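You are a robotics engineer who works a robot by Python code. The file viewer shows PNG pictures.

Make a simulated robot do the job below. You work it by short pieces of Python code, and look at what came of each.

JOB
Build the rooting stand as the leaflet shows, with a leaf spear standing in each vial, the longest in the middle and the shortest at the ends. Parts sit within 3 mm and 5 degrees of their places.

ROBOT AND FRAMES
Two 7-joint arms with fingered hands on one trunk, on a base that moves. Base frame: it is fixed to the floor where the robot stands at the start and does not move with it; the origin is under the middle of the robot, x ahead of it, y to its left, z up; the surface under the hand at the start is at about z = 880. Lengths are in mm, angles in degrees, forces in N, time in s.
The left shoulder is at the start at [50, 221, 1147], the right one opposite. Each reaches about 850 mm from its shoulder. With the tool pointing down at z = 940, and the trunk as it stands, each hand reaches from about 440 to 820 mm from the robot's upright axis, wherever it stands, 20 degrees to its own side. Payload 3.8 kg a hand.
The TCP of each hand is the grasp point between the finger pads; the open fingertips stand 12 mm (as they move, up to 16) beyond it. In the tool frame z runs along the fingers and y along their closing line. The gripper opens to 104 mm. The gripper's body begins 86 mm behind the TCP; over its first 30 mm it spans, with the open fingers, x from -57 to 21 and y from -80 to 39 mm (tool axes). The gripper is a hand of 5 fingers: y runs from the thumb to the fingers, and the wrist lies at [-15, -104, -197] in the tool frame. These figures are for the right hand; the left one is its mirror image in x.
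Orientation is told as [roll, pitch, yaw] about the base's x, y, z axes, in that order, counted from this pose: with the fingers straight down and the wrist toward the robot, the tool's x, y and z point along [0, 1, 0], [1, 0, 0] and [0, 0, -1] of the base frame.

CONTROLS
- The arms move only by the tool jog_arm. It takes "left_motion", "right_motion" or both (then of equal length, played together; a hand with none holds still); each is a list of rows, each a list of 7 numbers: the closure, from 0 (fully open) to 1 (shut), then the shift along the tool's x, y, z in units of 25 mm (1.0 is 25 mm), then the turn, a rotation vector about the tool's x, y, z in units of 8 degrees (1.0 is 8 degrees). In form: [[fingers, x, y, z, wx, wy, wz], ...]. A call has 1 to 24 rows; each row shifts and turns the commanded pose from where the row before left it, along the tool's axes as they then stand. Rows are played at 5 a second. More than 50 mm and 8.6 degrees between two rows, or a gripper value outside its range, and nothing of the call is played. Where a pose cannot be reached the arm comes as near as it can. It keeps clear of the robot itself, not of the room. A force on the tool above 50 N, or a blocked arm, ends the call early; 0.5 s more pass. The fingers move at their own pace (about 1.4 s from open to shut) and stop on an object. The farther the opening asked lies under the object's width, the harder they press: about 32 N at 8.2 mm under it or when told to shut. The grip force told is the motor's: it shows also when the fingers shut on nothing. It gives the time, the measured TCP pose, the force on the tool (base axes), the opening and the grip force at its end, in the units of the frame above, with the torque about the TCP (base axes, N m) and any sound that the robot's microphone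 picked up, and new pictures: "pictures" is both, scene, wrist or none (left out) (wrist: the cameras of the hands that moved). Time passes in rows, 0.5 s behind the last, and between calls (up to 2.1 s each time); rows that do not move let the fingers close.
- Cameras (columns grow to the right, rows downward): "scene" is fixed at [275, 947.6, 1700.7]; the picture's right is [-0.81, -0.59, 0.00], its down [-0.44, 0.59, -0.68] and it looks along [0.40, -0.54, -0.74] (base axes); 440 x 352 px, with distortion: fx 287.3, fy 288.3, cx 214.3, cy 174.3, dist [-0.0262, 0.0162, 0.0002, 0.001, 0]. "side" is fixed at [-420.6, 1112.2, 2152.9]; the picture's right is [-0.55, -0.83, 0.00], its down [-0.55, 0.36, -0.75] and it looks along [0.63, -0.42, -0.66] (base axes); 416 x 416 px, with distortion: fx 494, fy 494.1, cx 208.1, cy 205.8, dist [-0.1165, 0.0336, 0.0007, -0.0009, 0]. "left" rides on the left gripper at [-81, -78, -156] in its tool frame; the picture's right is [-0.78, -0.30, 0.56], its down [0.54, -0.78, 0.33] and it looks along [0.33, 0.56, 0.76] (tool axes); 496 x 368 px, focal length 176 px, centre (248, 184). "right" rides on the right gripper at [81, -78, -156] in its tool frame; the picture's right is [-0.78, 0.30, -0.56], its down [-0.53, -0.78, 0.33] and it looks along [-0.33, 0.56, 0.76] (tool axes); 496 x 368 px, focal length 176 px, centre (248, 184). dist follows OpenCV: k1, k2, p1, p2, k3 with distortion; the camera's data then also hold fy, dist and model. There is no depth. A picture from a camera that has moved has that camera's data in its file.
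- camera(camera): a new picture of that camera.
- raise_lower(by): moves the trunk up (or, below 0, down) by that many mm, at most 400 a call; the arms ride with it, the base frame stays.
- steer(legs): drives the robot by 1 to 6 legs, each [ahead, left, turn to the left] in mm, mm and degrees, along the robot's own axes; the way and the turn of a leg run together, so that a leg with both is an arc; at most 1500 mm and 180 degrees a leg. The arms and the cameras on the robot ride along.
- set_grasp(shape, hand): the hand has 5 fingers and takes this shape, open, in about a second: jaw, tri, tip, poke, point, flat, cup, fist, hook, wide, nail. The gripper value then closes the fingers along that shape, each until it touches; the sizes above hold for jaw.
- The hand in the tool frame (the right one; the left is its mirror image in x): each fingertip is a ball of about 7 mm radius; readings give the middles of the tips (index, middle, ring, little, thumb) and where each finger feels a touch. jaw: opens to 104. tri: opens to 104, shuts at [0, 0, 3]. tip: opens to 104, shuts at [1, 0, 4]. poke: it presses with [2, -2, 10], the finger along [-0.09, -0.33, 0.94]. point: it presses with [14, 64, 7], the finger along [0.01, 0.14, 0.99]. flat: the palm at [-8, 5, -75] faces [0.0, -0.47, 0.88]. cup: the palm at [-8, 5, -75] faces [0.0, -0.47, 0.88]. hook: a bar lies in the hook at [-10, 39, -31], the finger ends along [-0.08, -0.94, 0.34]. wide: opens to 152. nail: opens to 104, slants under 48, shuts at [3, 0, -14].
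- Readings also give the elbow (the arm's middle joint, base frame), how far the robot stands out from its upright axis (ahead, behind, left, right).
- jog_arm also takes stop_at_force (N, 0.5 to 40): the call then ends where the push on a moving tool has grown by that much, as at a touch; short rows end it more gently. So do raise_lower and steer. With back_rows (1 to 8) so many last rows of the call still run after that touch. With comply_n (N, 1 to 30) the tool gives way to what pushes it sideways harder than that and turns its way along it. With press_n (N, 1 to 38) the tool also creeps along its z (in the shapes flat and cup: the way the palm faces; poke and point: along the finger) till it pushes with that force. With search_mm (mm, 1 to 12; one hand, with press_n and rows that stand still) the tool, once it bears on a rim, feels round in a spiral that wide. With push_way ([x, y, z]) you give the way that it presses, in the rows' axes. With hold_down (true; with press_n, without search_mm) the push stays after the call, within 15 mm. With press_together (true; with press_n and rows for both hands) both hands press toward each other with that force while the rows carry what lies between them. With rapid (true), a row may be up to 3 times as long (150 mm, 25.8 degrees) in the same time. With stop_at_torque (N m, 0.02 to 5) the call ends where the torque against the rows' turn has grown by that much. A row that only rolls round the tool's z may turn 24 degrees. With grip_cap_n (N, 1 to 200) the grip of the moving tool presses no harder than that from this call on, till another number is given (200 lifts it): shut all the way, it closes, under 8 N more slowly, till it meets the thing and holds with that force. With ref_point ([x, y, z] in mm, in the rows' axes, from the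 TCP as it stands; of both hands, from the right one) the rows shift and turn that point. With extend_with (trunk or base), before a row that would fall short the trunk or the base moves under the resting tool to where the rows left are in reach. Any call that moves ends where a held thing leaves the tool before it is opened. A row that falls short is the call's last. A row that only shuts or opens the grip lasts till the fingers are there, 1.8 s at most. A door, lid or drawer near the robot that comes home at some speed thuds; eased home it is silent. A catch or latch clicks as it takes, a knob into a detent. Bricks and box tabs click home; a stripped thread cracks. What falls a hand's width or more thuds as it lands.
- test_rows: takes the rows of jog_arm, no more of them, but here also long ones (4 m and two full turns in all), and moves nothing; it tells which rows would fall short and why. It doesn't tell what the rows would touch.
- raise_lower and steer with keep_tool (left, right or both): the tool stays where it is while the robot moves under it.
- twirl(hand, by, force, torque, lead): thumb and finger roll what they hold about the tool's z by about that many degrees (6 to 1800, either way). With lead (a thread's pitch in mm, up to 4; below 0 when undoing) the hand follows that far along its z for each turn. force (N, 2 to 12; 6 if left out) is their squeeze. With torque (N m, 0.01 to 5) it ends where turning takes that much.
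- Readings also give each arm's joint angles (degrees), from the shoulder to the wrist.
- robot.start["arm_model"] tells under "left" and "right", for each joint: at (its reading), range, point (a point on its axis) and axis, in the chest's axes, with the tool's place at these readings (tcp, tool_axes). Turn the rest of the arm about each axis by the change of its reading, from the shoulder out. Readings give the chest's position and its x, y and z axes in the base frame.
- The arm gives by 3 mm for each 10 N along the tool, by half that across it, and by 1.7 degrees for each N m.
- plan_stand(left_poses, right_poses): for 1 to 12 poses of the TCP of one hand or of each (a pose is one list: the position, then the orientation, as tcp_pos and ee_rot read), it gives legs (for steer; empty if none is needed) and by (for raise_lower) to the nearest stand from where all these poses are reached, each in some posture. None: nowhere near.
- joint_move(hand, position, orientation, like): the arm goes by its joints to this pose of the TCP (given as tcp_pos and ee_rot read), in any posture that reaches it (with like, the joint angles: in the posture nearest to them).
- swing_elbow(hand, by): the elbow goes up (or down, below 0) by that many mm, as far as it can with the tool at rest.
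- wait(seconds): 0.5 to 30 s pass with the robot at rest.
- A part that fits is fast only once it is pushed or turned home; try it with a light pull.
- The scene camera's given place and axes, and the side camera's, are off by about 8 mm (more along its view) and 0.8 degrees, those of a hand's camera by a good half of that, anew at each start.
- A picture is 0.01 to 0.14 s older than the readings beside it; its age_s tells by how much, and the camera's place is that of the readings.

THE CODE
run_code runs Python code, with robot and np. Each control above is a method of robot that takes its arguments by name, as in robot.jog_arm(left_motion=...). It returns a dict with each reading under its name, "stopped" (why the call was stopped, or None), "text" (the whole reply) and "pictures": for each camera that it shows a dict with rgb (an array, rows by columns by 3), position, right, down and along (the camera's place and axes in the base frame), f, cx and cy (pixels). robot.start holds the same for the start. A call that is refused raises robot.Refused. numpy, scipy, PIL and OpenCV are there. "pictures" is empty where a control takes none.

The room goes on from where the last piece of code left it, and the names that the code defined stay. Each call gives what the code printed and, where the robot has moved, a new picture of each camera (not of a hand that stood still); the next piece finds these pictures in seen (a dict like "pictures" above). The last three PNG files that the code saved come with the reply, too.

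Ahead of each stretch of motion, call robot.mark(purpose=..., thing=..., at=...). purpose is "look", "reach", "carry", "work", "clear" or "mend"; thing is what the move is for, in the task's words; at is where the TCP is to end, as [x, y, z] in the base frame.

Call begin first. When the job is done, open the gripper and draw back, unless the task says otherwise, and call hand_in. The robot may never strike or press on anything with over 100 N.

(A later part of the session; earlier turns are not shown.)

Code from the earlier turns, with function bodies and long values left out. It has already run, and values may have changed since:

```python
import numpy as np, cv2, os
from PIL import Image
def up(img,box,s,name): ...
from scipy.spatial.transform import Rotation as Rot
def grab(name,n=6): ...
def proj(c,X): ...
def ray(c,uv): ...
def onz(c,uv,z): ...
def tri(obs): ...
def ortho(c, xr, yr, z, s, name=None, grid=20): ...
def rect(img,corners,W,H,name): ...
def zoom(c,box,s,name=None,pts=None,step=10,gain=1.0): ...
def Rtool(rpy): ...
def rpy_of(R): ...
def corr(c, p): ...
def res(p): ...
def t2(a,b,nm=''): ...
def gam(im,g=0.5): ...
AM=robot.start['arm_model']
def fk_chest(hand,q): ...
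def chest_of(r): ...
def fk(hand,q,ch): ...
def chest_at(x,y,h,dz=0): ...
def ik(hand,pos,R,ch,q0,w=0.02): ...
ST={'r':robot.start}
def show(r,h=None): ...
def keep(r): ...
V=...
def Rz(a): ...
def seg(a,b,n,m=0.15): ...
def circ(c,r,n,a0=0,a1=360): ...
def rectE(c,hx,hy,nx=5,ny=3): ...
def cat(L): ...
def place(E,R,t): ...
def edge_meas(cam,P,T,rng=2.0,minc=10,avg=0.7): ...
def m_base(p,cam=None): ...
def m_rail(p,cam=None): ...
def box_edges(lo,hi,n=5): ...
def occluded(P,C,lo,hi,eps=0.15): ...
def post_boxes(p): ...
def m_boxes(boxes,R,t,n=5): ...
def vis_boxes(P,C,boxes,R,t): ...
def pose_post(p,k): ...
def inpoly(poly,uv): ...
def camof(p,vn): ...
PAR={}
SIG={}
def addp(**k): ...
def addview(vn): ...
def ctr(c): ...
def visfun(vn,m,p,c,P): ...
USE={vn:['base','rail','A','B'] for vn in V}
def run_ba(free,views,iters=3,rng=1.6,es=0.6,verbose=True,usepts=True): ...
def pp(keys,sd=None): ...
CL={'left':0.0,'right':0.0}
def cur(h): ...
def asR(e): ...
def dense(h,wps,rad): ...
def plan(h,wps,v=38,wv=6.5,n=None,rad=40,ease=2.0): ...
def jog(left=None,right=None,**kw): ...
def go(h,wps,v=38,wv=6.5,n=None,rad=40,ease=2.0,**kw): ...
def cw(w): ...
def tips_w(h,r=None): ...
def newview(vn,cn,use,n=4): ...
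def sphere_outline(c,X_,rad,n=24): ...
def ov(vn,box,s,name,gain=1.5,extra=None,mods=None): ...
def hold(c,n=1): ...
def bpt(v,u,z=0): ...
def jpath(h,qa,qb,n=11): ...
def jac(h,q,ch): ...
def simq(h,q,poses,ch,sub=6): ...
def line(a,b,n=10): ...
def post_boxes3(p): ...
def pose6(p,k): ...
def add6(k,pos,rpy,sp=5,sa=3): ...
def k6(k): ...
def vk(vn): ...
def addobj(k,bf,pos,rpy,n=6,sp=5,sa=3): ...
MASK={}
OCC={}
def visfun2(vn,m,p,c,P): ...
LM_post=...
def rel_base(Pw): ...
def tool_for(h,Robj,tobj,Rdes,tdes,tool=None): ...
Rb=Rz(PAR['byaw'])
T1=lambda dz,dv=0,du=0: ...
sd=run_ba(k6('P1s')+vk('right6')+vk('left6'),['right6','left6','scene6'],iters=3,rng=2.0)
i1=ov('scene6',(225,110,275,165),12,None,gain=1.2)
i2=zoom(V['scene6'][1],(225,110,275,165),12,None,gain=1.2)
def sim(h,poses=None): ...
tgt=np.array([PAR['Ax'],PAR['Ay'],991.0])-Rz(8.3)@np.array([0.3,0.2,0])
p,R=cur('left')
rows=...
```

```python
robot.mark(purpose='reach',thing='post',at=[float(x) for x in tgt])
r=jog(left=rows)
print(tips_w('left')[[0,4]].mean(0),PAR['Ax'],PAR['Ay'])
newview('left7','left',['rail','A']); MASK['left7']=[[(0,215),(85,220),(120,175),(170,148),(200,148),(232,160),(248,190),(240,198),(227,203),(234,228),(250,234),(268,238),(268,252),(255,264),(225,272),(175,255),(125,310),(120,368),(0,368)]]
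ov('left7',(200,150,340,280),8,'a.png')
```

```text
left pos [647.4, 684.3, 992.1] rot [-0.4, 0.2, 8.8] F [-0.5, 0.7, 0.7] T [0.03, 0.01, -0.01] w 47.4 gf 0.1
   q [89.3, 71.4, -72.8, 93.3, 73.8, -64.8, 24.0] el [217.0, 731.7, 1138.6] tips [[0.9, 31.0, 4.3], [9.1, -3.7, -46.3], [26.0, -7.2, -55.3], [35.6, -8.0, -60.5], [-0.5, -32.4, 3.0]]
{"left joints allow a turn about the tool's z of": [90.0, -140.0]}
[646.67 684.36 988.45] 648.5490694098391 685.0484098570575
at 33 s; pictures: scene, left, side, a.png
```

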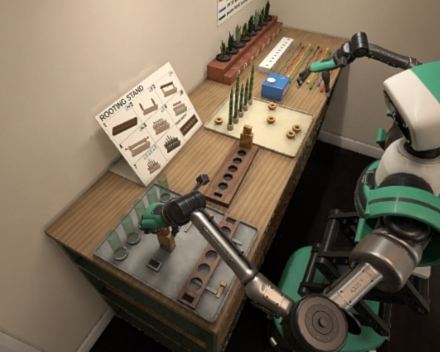

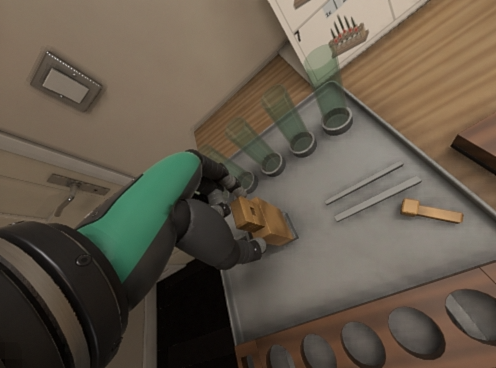

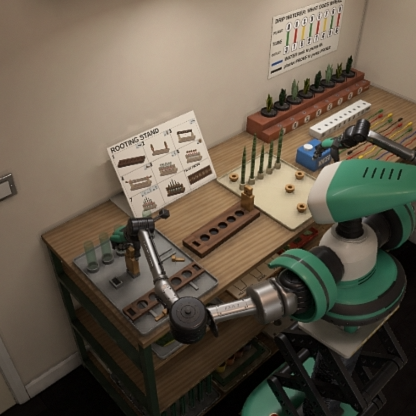

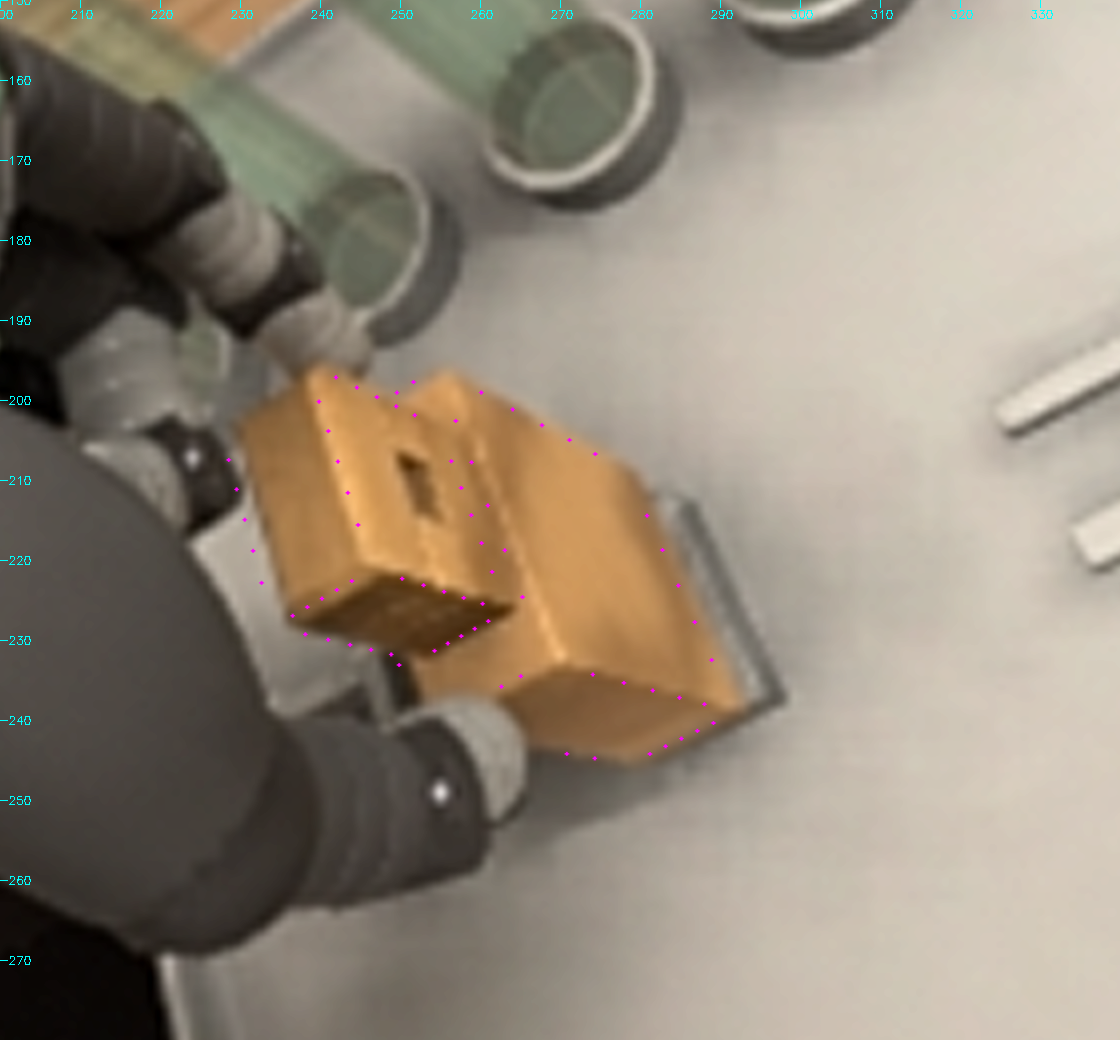

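```python
r=jog(left=hold(1),grip_cap_n=24)
if 20<r['left_width']<30:
    p,R=cur('left'); ML=bpt(0,PAR['md'])
    robot.mark(purpose='carry',thing='post',at=[float(ML[0]),float(ML[1]),992])
    Rt=Rz(PAR['byaw']-8.3)@R
    rows=plan('left',[(p+[0,0,50],None,1),([ML[0],ML[1]+25,1040],Rt,1),([ML[0]-1,ML[1]-0.5,1020],Rt,1)],v=36,rad=[20,20],ease=2.5); sim('left')
    r=jog(left=rows)
```

```text
left pos [647.7, 684.4, 991.7] rot [-0.4, 0.2, 8.8] F [-0.5, -0.1, 0.2] T [0.02, -0.03, -0.01] w 23.2 gf 24.1
   q [89.3, 71.4, -72.8, 93.3, 73.7, -64.8, 24.1] el [217.0, 731.7, 1138.6] tips [[-0.1, 18.9, 2.8], [7.5, -3.6, -51.4], [25.2, -7.1, -59.6], [35.8, -8.0, -66.3], [0.1, -19.0, 2.9]]
{'left_mean force': [-0.07, 0.11, -0.12], 'left_touch': [[-0.3, 15.4, 2.8], None, None, None, [0.0, -15.1, 2.5]], 'right_mean force': [0.02, 0.13, -0.08], "left joints allow a turn about the tool's z of": [90.0, -140.0]}
q end [ 96.  49. -76. 112.  60. -86.  64.] min [ 90.  49. -76.  92.  60. -86.  23.] max [ 97.  71. -71. 112.  75. -66.  64.]
left pos [631.1, 438.2, 1017.7] rot [-0.3, 0.3, 11.6] F [0.6, 0.1, -0.5] T [0.0, 0.05, 0.01] w 24.1 gf 24.2
   q [96.3, 49.3, -76.1, 112.7, 60.3, -86.3, 64.6] el [319.4, 680.4, 1145.6] tips [[-2.3, 19.0, 4.4], [8.4, -3.2, -57.9], [25.2, -4.4, -64.8], [37.2, -4.8, -70.5], [-3.2, -18.5, 3.5]]
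{'left_touch': [[-2.2, 15.2, 4.0], None, None, None, [-2.8, -15.2, 3.5]], "left joints allow a turn about the tool's z of": [180.0, -140.0]}
at 37 s; pictures: scene, left, side
```

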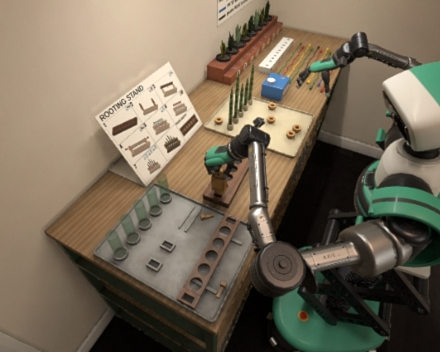

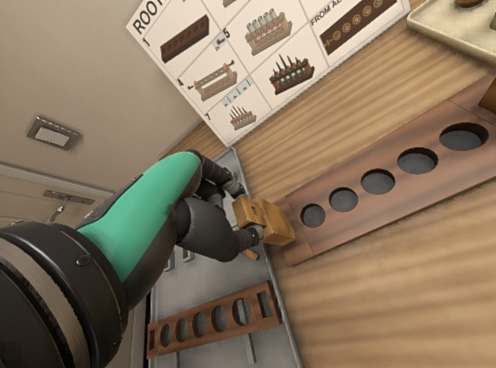

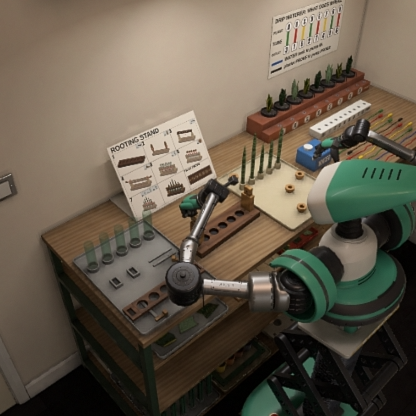

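```python
p,R=cur('left'); addobj('P2',post_boxes3,p+R@np.array([-2.5,0,19]),[0,0,11.4])
def loosen(vn,s=.6,a=.1):
    for i in range(6): SIG[f'{vn}_{i}']=(0,s if i<3 else a)
newview('left8','left',['base','P2']); MASK['left8']=[[(0,215),(85,220),(120,175),(170,148),(200,148),(232,165),(248,193),(238,194),(229,203),(236,227),(252,221),(265,227),(264,240),(254,252),(225,268),(175,255),(125,310),(120,368),(0,368)]]; OCC['left8']=['P1s']; loosen('left8')
newview('scene8','scene',['base','P2'],6); MASK['scene8']=[[(200,120),(300,120),(300,352),(240,352),(240,170),(226,176),(222,172),(213,170),(209,175),(200,170)]]; OCC['scene8']=['P1s']
ov('left8',(215,170,345,280),9,'a.png',gain=1.6)
i1=ov('scene8',(195,150,245,215),12,None,gain=1.2); i2=zoom(V['scene8'][1],(195,150,245,215),12,None,gain=1.2); Image.fromarray(np.hstack([i1,i2])).save('b.png')
```

```text
at 37 s; pictures: a.png, b.png
```

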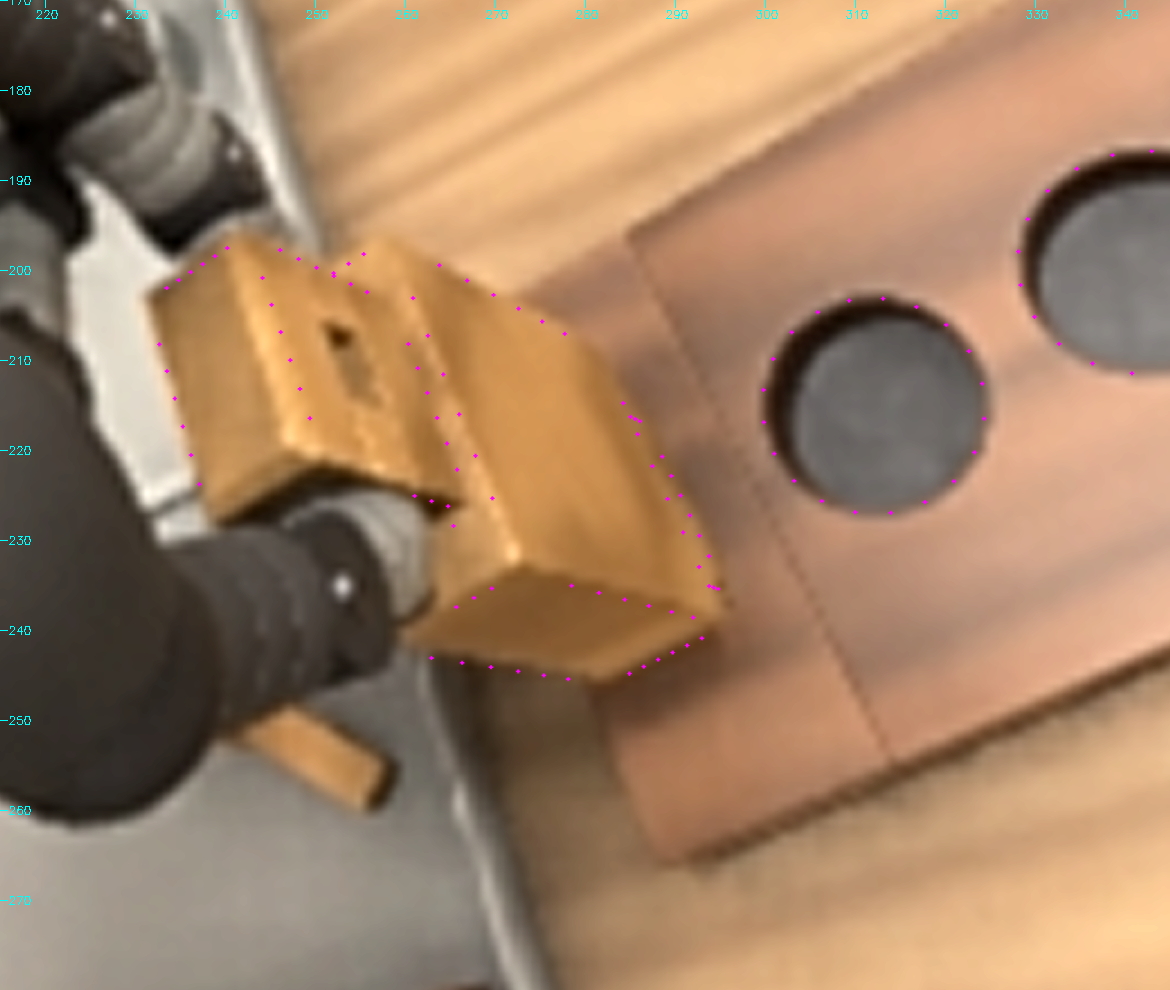

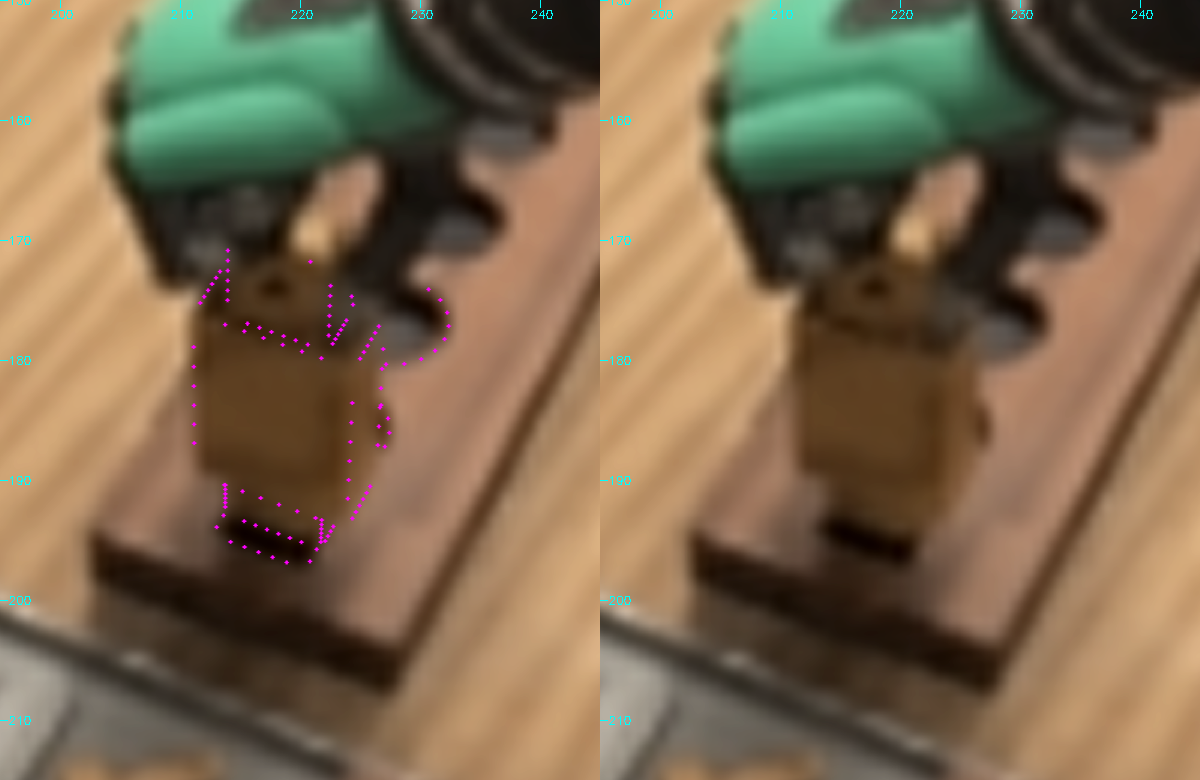

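```python
def footrep(k,u0):
    R_,t_=pose6(PAR,k); foot=t_+R_@[0,0,-PAR['ph']-PAR['bh']]; print(k,'foot',rel_base(foot)-[0,u0,0],'top',rel_base(t_)-[0,u0,0],'rpy',[round(PAR[k+a],2) for a in 'rpw'])
sv=dict(PAR); footrep('P1',-PAR['md'])
run_ba(k6('P1')+vk('left4'),['left4','scene4'],iters=3,rng=2.0); footrep('P1',-PAR['md'])
PAR.update(sv)
sd=run_ba(k6('P2')+vk('left8'),['left8','scene8'],iters=4,rng=2.0); pp(k6('P2')+vk('left8'),sd); footrep('P2',PAR['md'])
ov('left8',(215,180,315,270),11,'a.png',gain=1.6)
```

```text
P1 foot [-0.41  1.14 15.79] top [  0.82   0.59 101.23] rpy [np.float64(0.37), np.float64(0.83), np.float64(11.37)]
left4 base 87 med|r| px 0.1; left4 P1 77 med|r| px 0.2; scene4 base 128 med|r| px 0.14; scene4 P1 81 med|r| px 0.21; 
P1 foot [-0.37  1.09 15.47] top [  0.79   0.89 100.92] rpy [np.float64(0.14), np.float64(0.78), np.float64(11.72)]
left8 base 100 med|r| px 0.26; left8 P2 86 med|r| px 0.17; scene8 base 24 med|r| px 0.11; scene8 P2 75 med|r| px 0.23; 
P2x=632.57±0.29, P2y=435.42±0.31, P2z=999.15±0.57, P2r=-0.32±0.23, P2p=-0.06±0.25, P2w=12.05±0.51, left8_0=0.09±0.37, left8_1=-0.15±0.38, left8_2=0.54±0.38, left8_3=-0.00±0.08, left8_4=-0.06±0.07, left8_5=-0.02±0.06
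P2 foot [-2.24 -3.43  9.  ] top [-2.33 -2.96 94.45] rpy [np.float64(-0.32), np.float64(-0.06), np.float64(12.05)]
at 37 s; pictures: a.png
```

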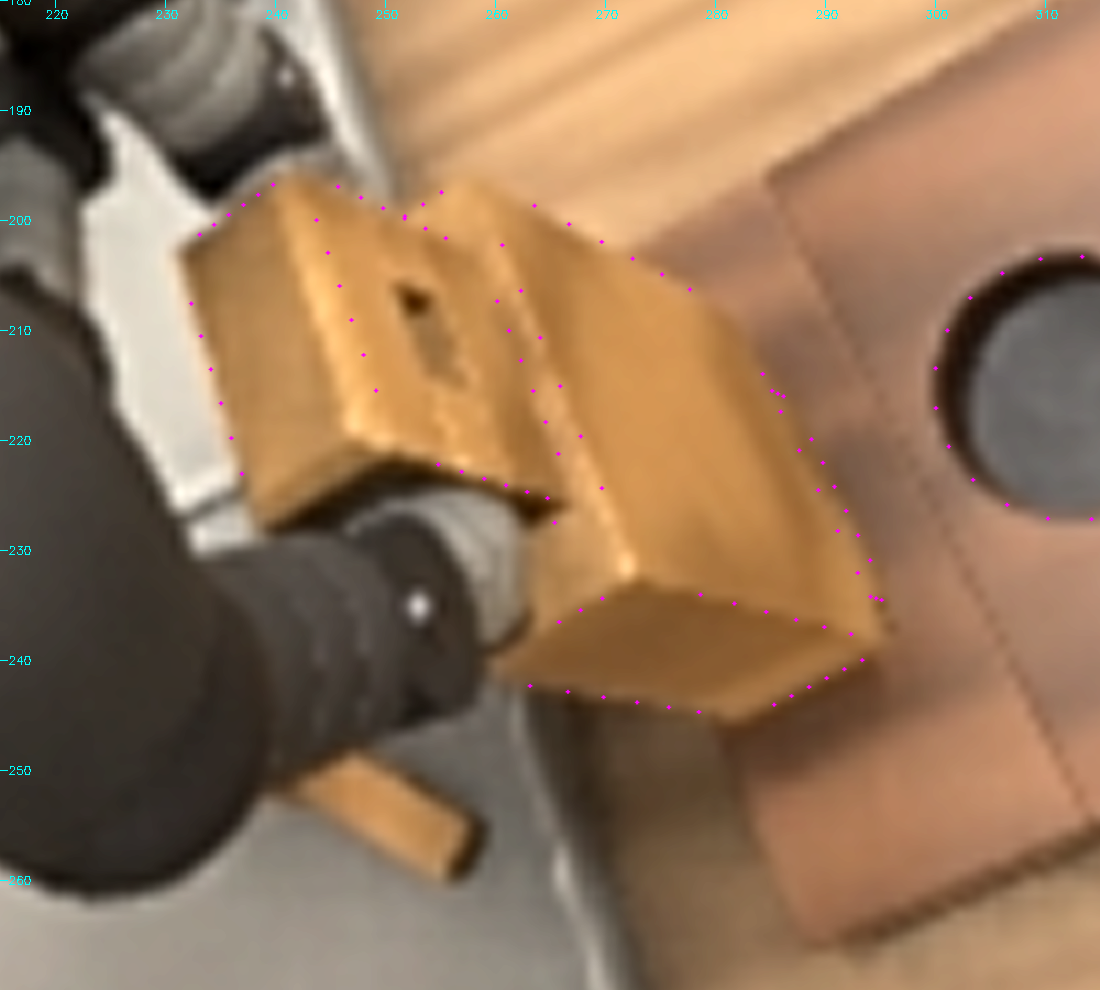

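```python
R_,t_=pose6(PAR,'P2'); seat=bpt(0,PAR['md'],PAR['ph'])
pa,Ra=tool_for('left',R_,t_,Rb,seat+Rb@[-0.1,0.3,PAR['bh']+3.5])
robot.mark(purpose='work',thing='post',at=[float(pa[0]),float(pa[1]),992])
p1,R1=cur('left')
r=jog(left=plan('left',[(pa,Ra,1)],n=2,ease=0.5)); print(pa)
def carry_obj(k,h,old):
    p,R=cur(h); D=R@old[1].T; Ro,to=pose6(PAR,k); to=p+D@(to-old[0]); e=Rot.from_matrix(D@Ro).as_euler('xyz',degrees=True)
    for a,v in zip('xyzrpw',np.r_[to,e]): PAR[k+a]=v; SIG[k+a]=(v,SIG[k+a][1])
carry_obj('P2','left',(p1,R1))
newview('left9','left',['base','P2']); MASK['left9']=MASK['left8']; OCC['left9']=['P1s']; loosen('left9')
newview('scene9','scene',['base','P2']); MASK['scene9']=[[(200,120),(300,120),(300,352),(240,352),(240,171),(226,177),(222,173),(213,171),(209,176),(200,171)]]; OCC['scene9']=['P1s']
footrep('P2',PAR['md'])
sd=run_ba(k6('P2')+vk('left9'),['left9','scene9'],iters=3,rng=2.0); footrep('P2',PAR['md'])
```

```text
left pos [632.5, 440.9, 1011.6] rot [0.1, 0.4, 11.2] F [0.0, -0.4, 0.1] T [-0.04, 0.0, 0.04] w 24.1 gf 24.2
   q [96.1, 50.0, -77.4, 112.5, 60.0, -84.9, 64.1] el [316.8, 679.3, 1148.6] tips [[-2.3, 19.0, 4.4], [8.4, -3.2, -57.9], [25.2, -4.4, -64.8], [37.2, -4.8, -70.5], [-3.2, -18.5, 3.5]]
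{'left_touch': [[-1.1, 14.8, 3.5], None, None, None, [-3.4, -15.1, 2.8]], "left joints allow a turn about the tool's z of": [190.0, -140.0]}
[ 632.7   441.76 1012.22]
P2 foot [-0.53 -0.35  2.88] top [-0.48 -0.47 88.33] rpy [np.float64(0.08), np.float64(0.04), np.float64(11.65)]
left9 base 102 med|r| px 0.27; left9 P2 89 med|r| px 0.2; scene9 base 19 med|r| px 0.09; scene9 P2 83 med|r| px 0.21; 
P2 foot [-1.03  0.09  3.54] top [-1.05 -0.08 88.99] rpy [np.float64(0.11), np.float64(-0.02), np.float64(13.79)]
at 38 s; pictures: scene, left, side
```

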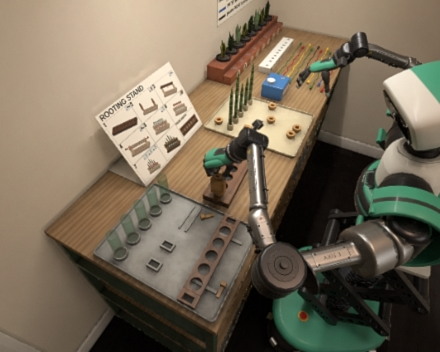

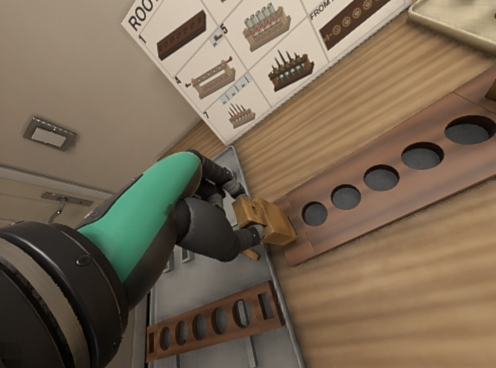

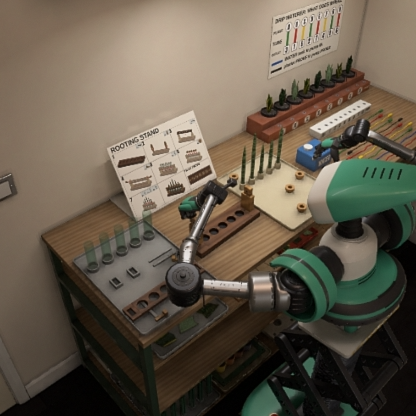

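```python
p,R=cur('left'); pa=p+Rb@[0.7,0.3,-1.5]; Ra=Rz(-0.7)@R
rows=plan('left',[(pa,Ra,1)],n=1,ease=0.1)
rows+=[[1]+list(map(float,Ra.T@np.array([0,0,-3.0])/25))+[0,0,0]]*7
r=jog(left=rows,stop_at_force=6)
```

```text
left pos [633.0, 441.9, 992.2] rot [0.0, 0.3, 10.8] F [-1.5, -1.8, 4.3] T [-0.03, -0.04, 0.03] w 24.1 gf 24.1
   q [93.9, 50.7, -78.2, 113.1, 57.8, -82.6, 64.3] el [312.7, 679.1, 1138.7] tips [[-2.3, 19.0, 4.4], [8.4, -3.2, -57.9], [25.2, -4.4, -64.8], [37.2, -4.8, -70.5], [-3.2, -18.5, 3.5]]
{'left_touch': [[-2.1, 15.4, 3.8], None, None, None, [-3.2, -15.2, 3.5]], "left joints allow a turn about the tool's z of": [200.0, -140.0]}
at 40 s; pictures: scene, left, side
```

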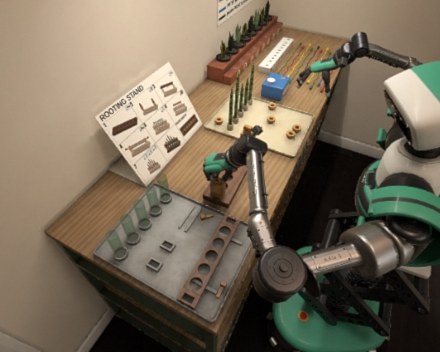

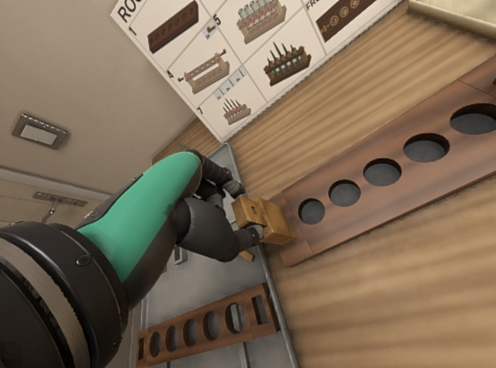

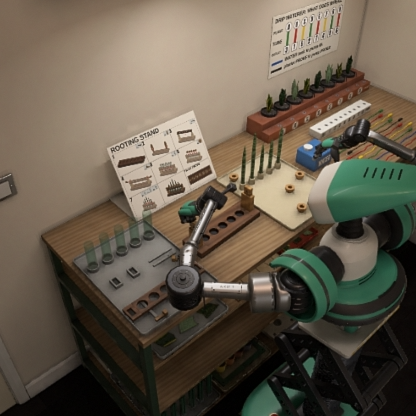

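```python
p,R=cur('left')
r=jog(left=[[1]+list(map(float,R.T@np.array([-0.4,-0.6,0])/25))+[0,0,0]]+hold(1,4),press_n=15)
r=jog(left=[[1,0,0,-4/25,0,0,0]]*3+hold(1,3))
```

```text
left pos [631.8, 440.0, 991.3] rot [-0.2, -0.2, 10.7] F [-0.1, -0.2, 14.5] T [-0.02, -0.02, 0.08] w 24.2 gf 23.6
   q [93.5, 50.7, -78.2, 113.3, 57.2, -82.2, 64.7] el [315.9, 682.4, 1137.6] tips [[-2.3, 19.0, 4.4], [8.4, -3.2, -57.9], [25.2, -4.4, -64.8], [37.2, -4.8, -70.5], [-2.5, -19.0, 2.3]]
{'left_mean force': [0.04, -0.69, 12.23], 'left_touch': [[-1.8, 16.2, 4.3], None, None, None, [-2.5, -14.2, 3.2]], 'right_mean force': [-0.2, 0.0, 0.04], "left joints allow a turn about the tool's z of": [200.0, -140.0]}
left pos [634.9, 442.1, 993.9] rot [0.2, 0.2, 10.9] F [-0.1, -0.5, -1.3] T [0.02, -0.03, 0.01] w 24.2 gf 23.9
   q [93.8, 50.5, -77.8, 113.1, 57.9, -83.1, 64.3] el [317.5, 682.6, 1140.4] tips [[-2.3, 19.0, 4.4], [8.4, -3.2, -57.9], [25.2, -4.4, -64.8], [37.2, -4.8, -70.5], [-2.5, -19.0, 2.3]]
{'left_mean force': [0.39, -0.14, -1.62], 'left_touch': [[-2.4, 16.3, 4.4], None, None, None, [-1.4, -13.7, 2.7]], 'right_mean force': [0.46, -0.13, 0.18], "left joints allow a turn about the tool's z of": [200.0, -140.0]}
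at 42 s; pictures: scene, side
```

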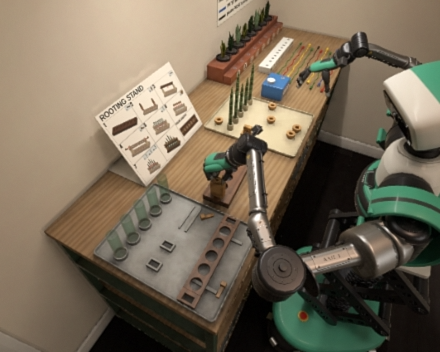

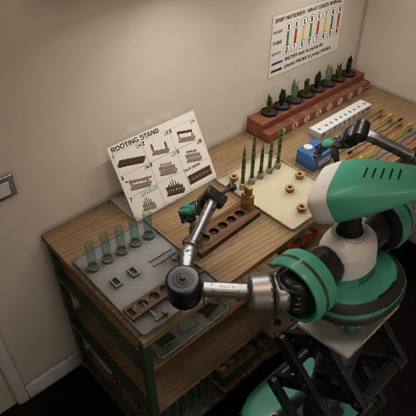

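```python
p,R=cur('left')
robot.mark(purpose='clear',thing='post',at=[float(p[0]),float(p[1]),1035])
r=jog(left=[[1]+list(map(float,R.T@np.array([-0.8,-0.5,-2.5])/25))+[0,0,0]]+hold(1)+hold(cw(50)))
newview('left10','left',['base']); newview('scene10','scene',['base']); newview('right10','right',['base'])
OCC['left10']=['P1s','P2']; OCC['scene10']=['P1s','P2']; OCC['right10']=['P1s']; loosen('left10'); MASK['scene10']=MASK['scene9']
ov('left10',(215,60,496,290),5,'a.png',gain=1.5); ov('right10',(0,0,200,150),6,'b.png',gain=1.3); ov('scene10',(190,110,270,215),10,'c.png',gain=1.2)
```

```text
left pos [632.8, 440.6, 992.5] rot [0.1, 0.2, 10.6] F [-0.2, 0.4, 0.2] T [0.0, 0.0, 0.02] w 49.8 gf 0.1
   q [93.6, 50.5, -77.9, 113.2, 57.7, -82.9, 64.2] el [314.1, 683.3, 1137.1] tips [[-0.2, 32.3, 3.9], [8.8, -3.8, -47.7], [25.2, -8.6, -56.6], [37.6, -8.1, -63.1], [-0.1, -32.7, 2.5]]
{'left_mean force': [0.02, -0.04, 0.33], 'right_mean force': [-0.08, -0.04, -0.09], "left joints allow a turn about the tool's z of": [200.0, -140.0]}
at 44 s; pictures: scene, left, side, a.png, b.png, c.png
```

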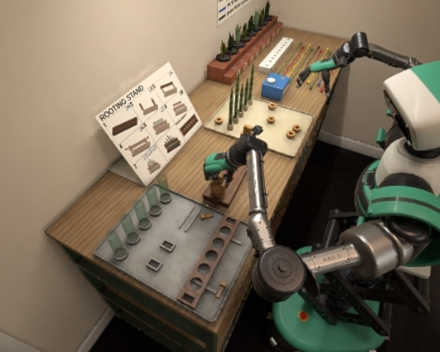

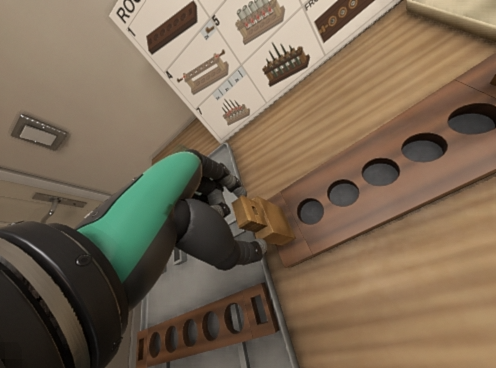

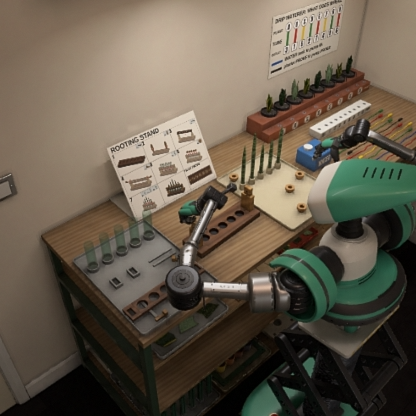

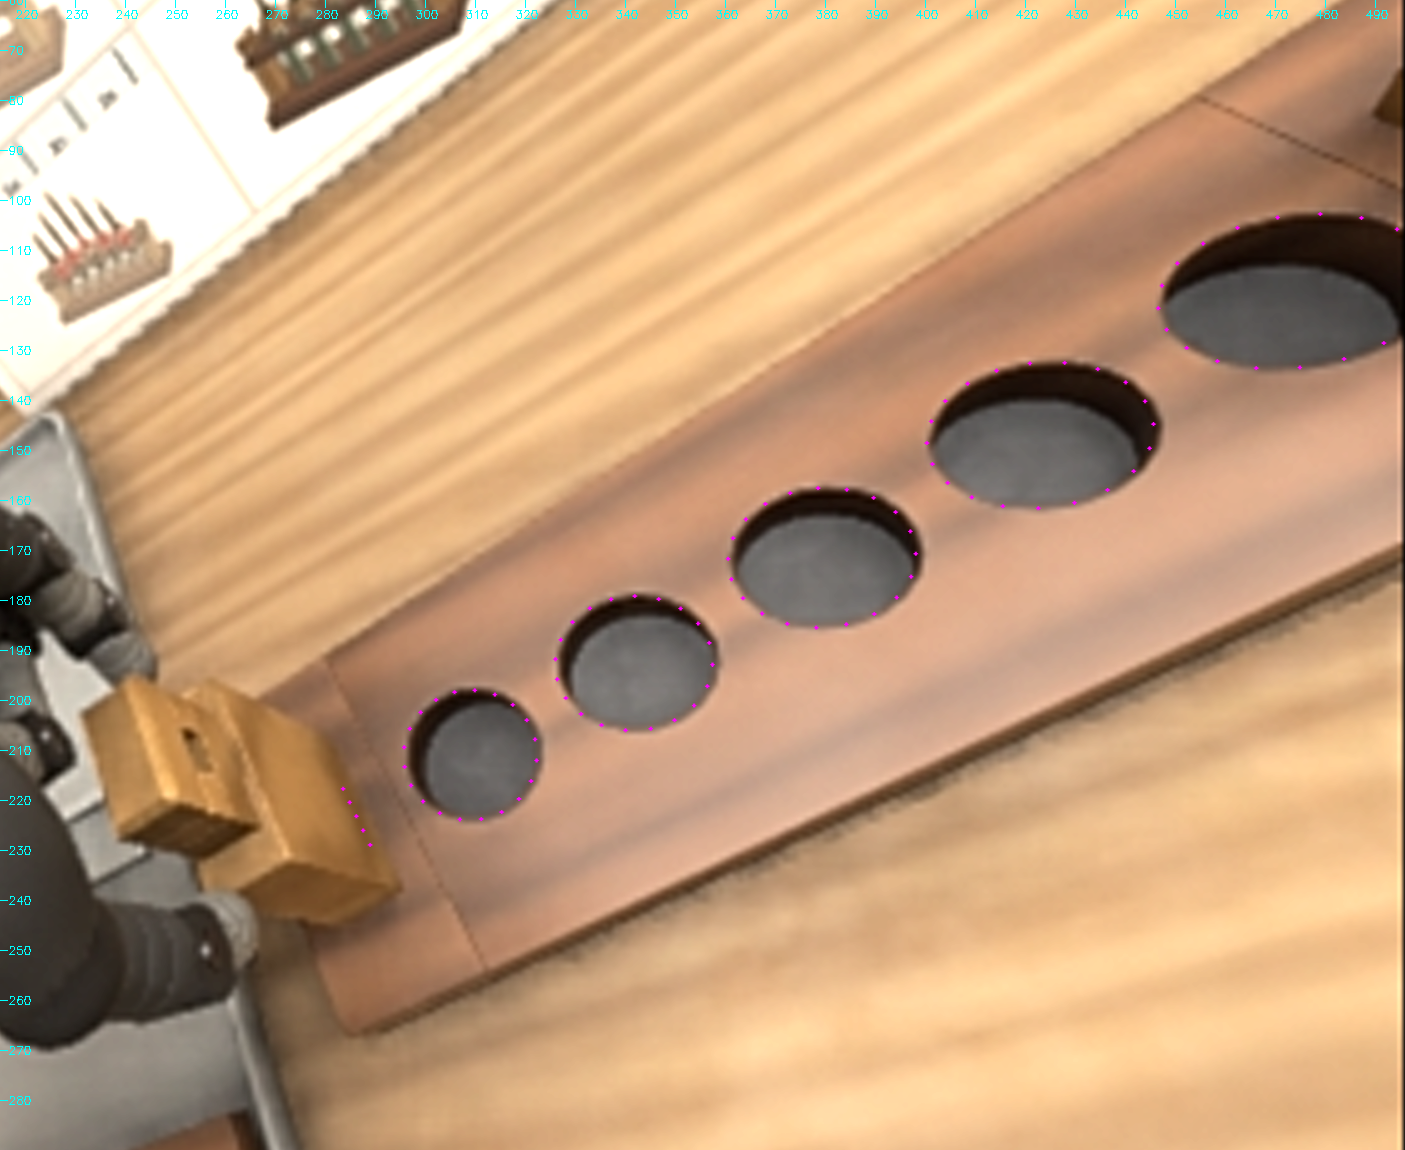

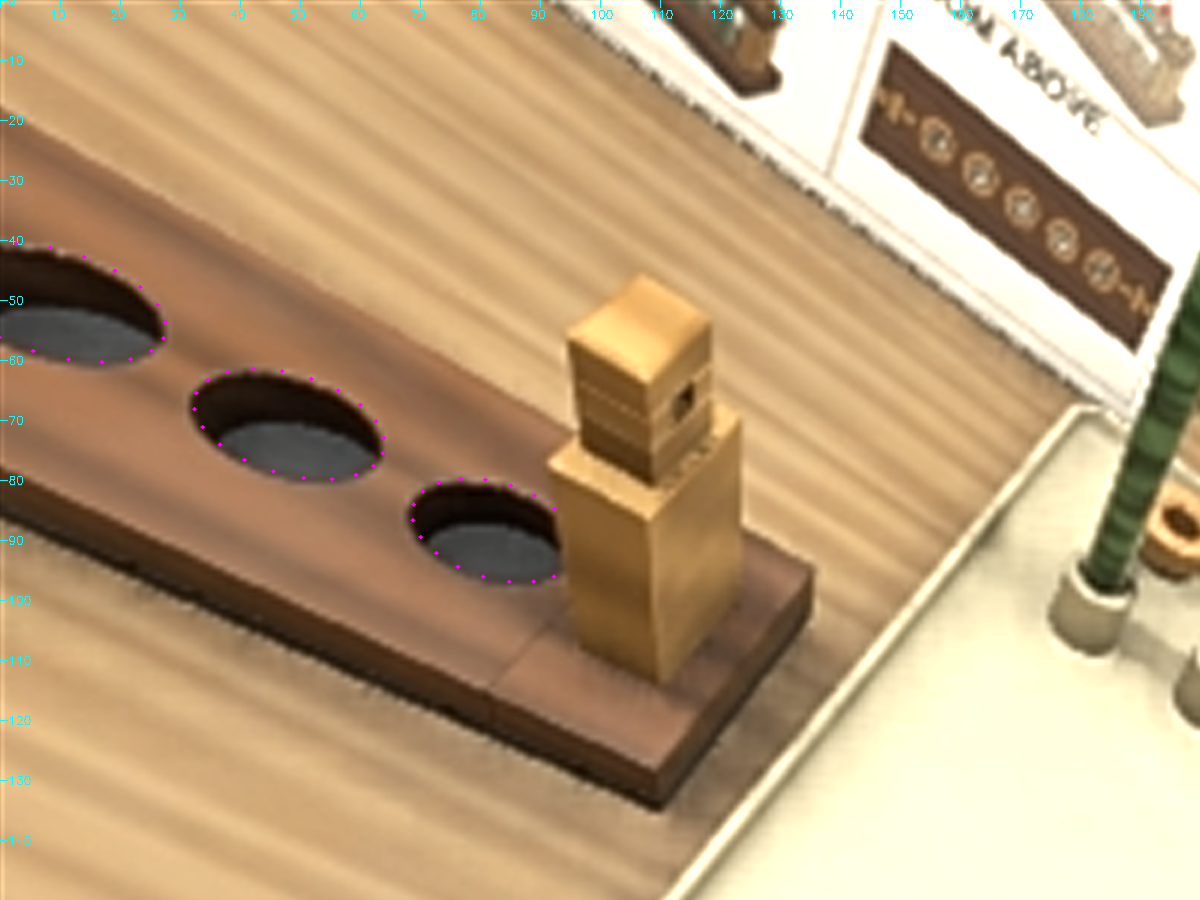

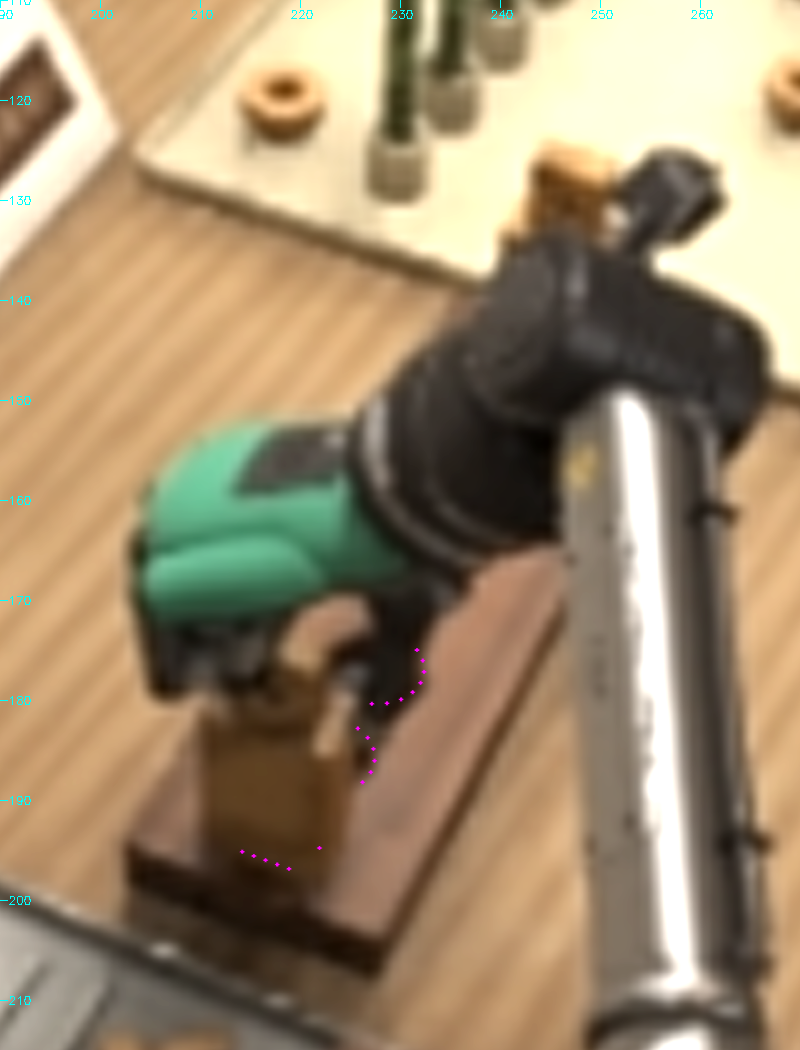

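```python
p,R=cur('left'); rc=np.array([PAR['rx'],PAR['ry'],PAR['rz']]); Rr=Rz(PAR['ryaw'])
robot.mark(purpose='reach',thing='rail',at=[float(rc[0]),float(rc[1]),901])
hov=rc+Rr@[0,-2,0]; hov[2]=945
rows=plan('left',[(p+Rb@[0,35,38],None,cw(56)),([540,600,1000],[0,0,PAR['ryaw']],cw(80)),(hov,[0,0,PAR['ryaw']],cw(90))],v=38,rad=[25,40],ease=2); sim('left'); print(len(rows))
r=jog(left=rows)
r=keep(robot.set_grasp(shape='tri',hand='left')); CL['left']=0; show(r,'left')
newview('left11','left',['rail']); loosen('left11')
```

```text
q end [ 86.  95. -79. 127.  67. -58.  40.] min [ 86.  51. -79. 113.  58. -84.  40.] max [ 96.  95. -74. 127.  69. -58.  64.]
10
left pos [516.3, 634.7, 944.0] rot [0.1, -0.1, 9.6] F [-1.8, -0.1, -0.1] T [-0.02, -0.01, 0.01] w 91.8 gf 0.0
   q [81.7, 95.6, -75.4, 127.5, 67.1, -57.8, 40.7] el [96.3, 740.0, 1155.5] tips [[0.0, 51.6, 4.4], [8.8, -3.8, -47.7], [24.9, -7.1, -55.4], [36.6, -7.7, -61.8], [0.2, -52.9, 3.0]]
{"left joints allow a turn about the tool's z of": [200.0, -130.0]}
left pos [516.3, 634.5, 944.0] rot [0.0, 0.0, 9.6] F [0.8, -0.8, -0.4] T [0.04, 0.0, 0.0] w 97.6 gf 0.0
   q [81.7, 95.6, -75.4, 127.5, 67.1, -57.8, 40.7] el [96.3, 740.0, 1155.5] tips [[-7.5, 58.1, 3.0], [9.9, 56.1, 5.2], [24.9, -7.1, -55.4], [36.6, -7.7, -61.8], [0.0, -58.6, 2.8]]
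at 48 s; pictures: scene, left, side
```

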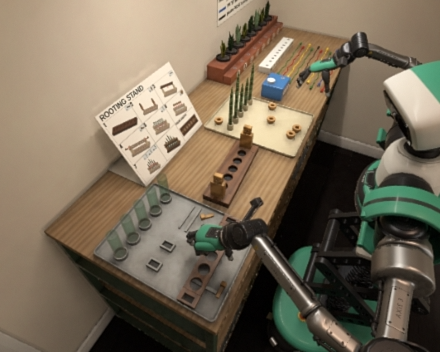

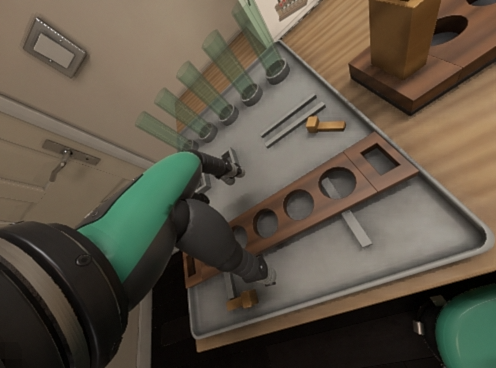

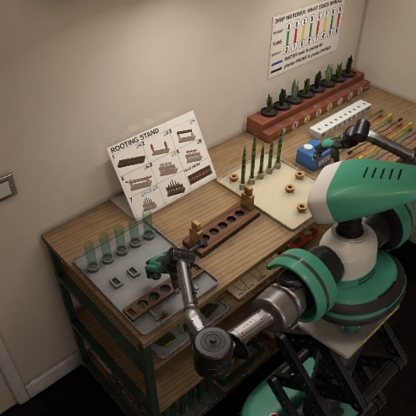

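```python
LM_open=[(0,215),(85,220),(120,175),(170,148),(200,148),(232,157),(247,170),(243,182),(225,188),(208,192),(235,228),(245,245),(268,252),(280,275),(275,290),(240,283),(175,250),(125,310),(120,368),(0,368)]
LM_tip50=[(0,215),(85,220),(120,175),(170,148),(200,148),(232,160),(248,190),(247,197),(238,194),(229,203),(234,228),(240,238),(268,236),(268,252),(255,264),(225,272),(175,255),(125,310),(120,368),(0,368)]
MASK['left11']=[LM_open]; MASK['left10']=[LM_tip50]
addobj('P2s',post_boxes,bpt(0,PAR['md'],PAR['ph']),[0,0,PAR['byaw']])
newview('scene11','scene',['base','P1s','P2s'],6); newview('side11','side',['base','P1s','P2s'],6)
USE['left11']=['rail','P2s']; USE['left10']=['base','P2s']; OCC['left10']=['P1s']; USE['right10']=['base','P1s']; OCC['right10']=[]
MASK['side11']=[[(186,212),(196,212),(196,226),(186,226)]]
V.pop('scene10')
b0={k:PAR[k] for k in ['bx','by','byaw']}
sd=run_ba(k6('P1s')+k6('P2s')+['bx','by','byaw']+vk('left10')+vk('left11')+vk('right10'),['left10','left11','right10','scene11','side11'],iters=3,rng=2.0)
pp(k6('P1s')+k6('P2s')+['bx','by','byaw']+vk('left11'),sd); print(b0)
for k,s in (('P1s',-1),('P2s',1)):
    R_,t_=pose6(PAR,k); print(k,rel_base(t_)-[0,s*PAR['md'],PAR['ph']],'top',rel_base(t_+R_@[0,0,33])-[0,s*PAR['md'],PAR['ph']+33])
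ov('left11',(180,0,496,330),4,'a.png',gain=1.5); zoom(V['left11'][1],(295,100,435,210),10,'b.png',gain=1.6); zoom(V['left11'][1],(180,240,290,330),12,'c.png',gain=1.8)
```

```text
left10 base 94 med|r| px 0.24; left10 P2s 86 med|r| px 0.18; left11 rail 118 med|r| px 0.15; left11 P2s 29 med|r| px 0.21; right10 base 49 med|r| px 0.07; right10 P1s 95 med|r| px 0.15; scene11 base 86 med|r| px 0.16; scene11 P1s 97 med|r| px 0.2; scene11 P2s 88 med|r| px 0.19; side11 base 91 med|r| px 0.15; side11 P1s 94 med|r| px 0.23; side11 P2s 69 med|r| px 0.19; 
P1sx=688.77±0.27, P1sy=168.80±0.24, P1sz=974.59±0.33, P1sr=0.26±0.22, P1sp=-0.08±0.29, P1sw=11.97±0.48, P2sx=634.28±0.26, P2sy=438.80±0.22, P2sz=973.74±0.33, P2sr=0.31±0.23, P2sp=-0.16±0.20, P2sw=11.05±0.32, bx=661.48±0.21, by=303.76±0.25, byaw=11.56±0.12, left11_0=0.19±0.32, left11_1=0.42±0.30, left11_2=0.01±0.23, left11_3=0.01±0.07, left11_4=0.05±0.08, left11_5=-0.02±0.06
{'bx': np.float64(661.8322107192057), 'by': np.float64(303.7228176418958), 'byaw': np.float64(11.537612303928185)}
P1s [-0.31  0.15  1.21] top [-0.35  0.01  1.21]
P2s [ 0.41 -0.1   0.36] top [ 0.31 -0.28  0.36]
at 51 s; pictures: a.png, b.png, c.png
```

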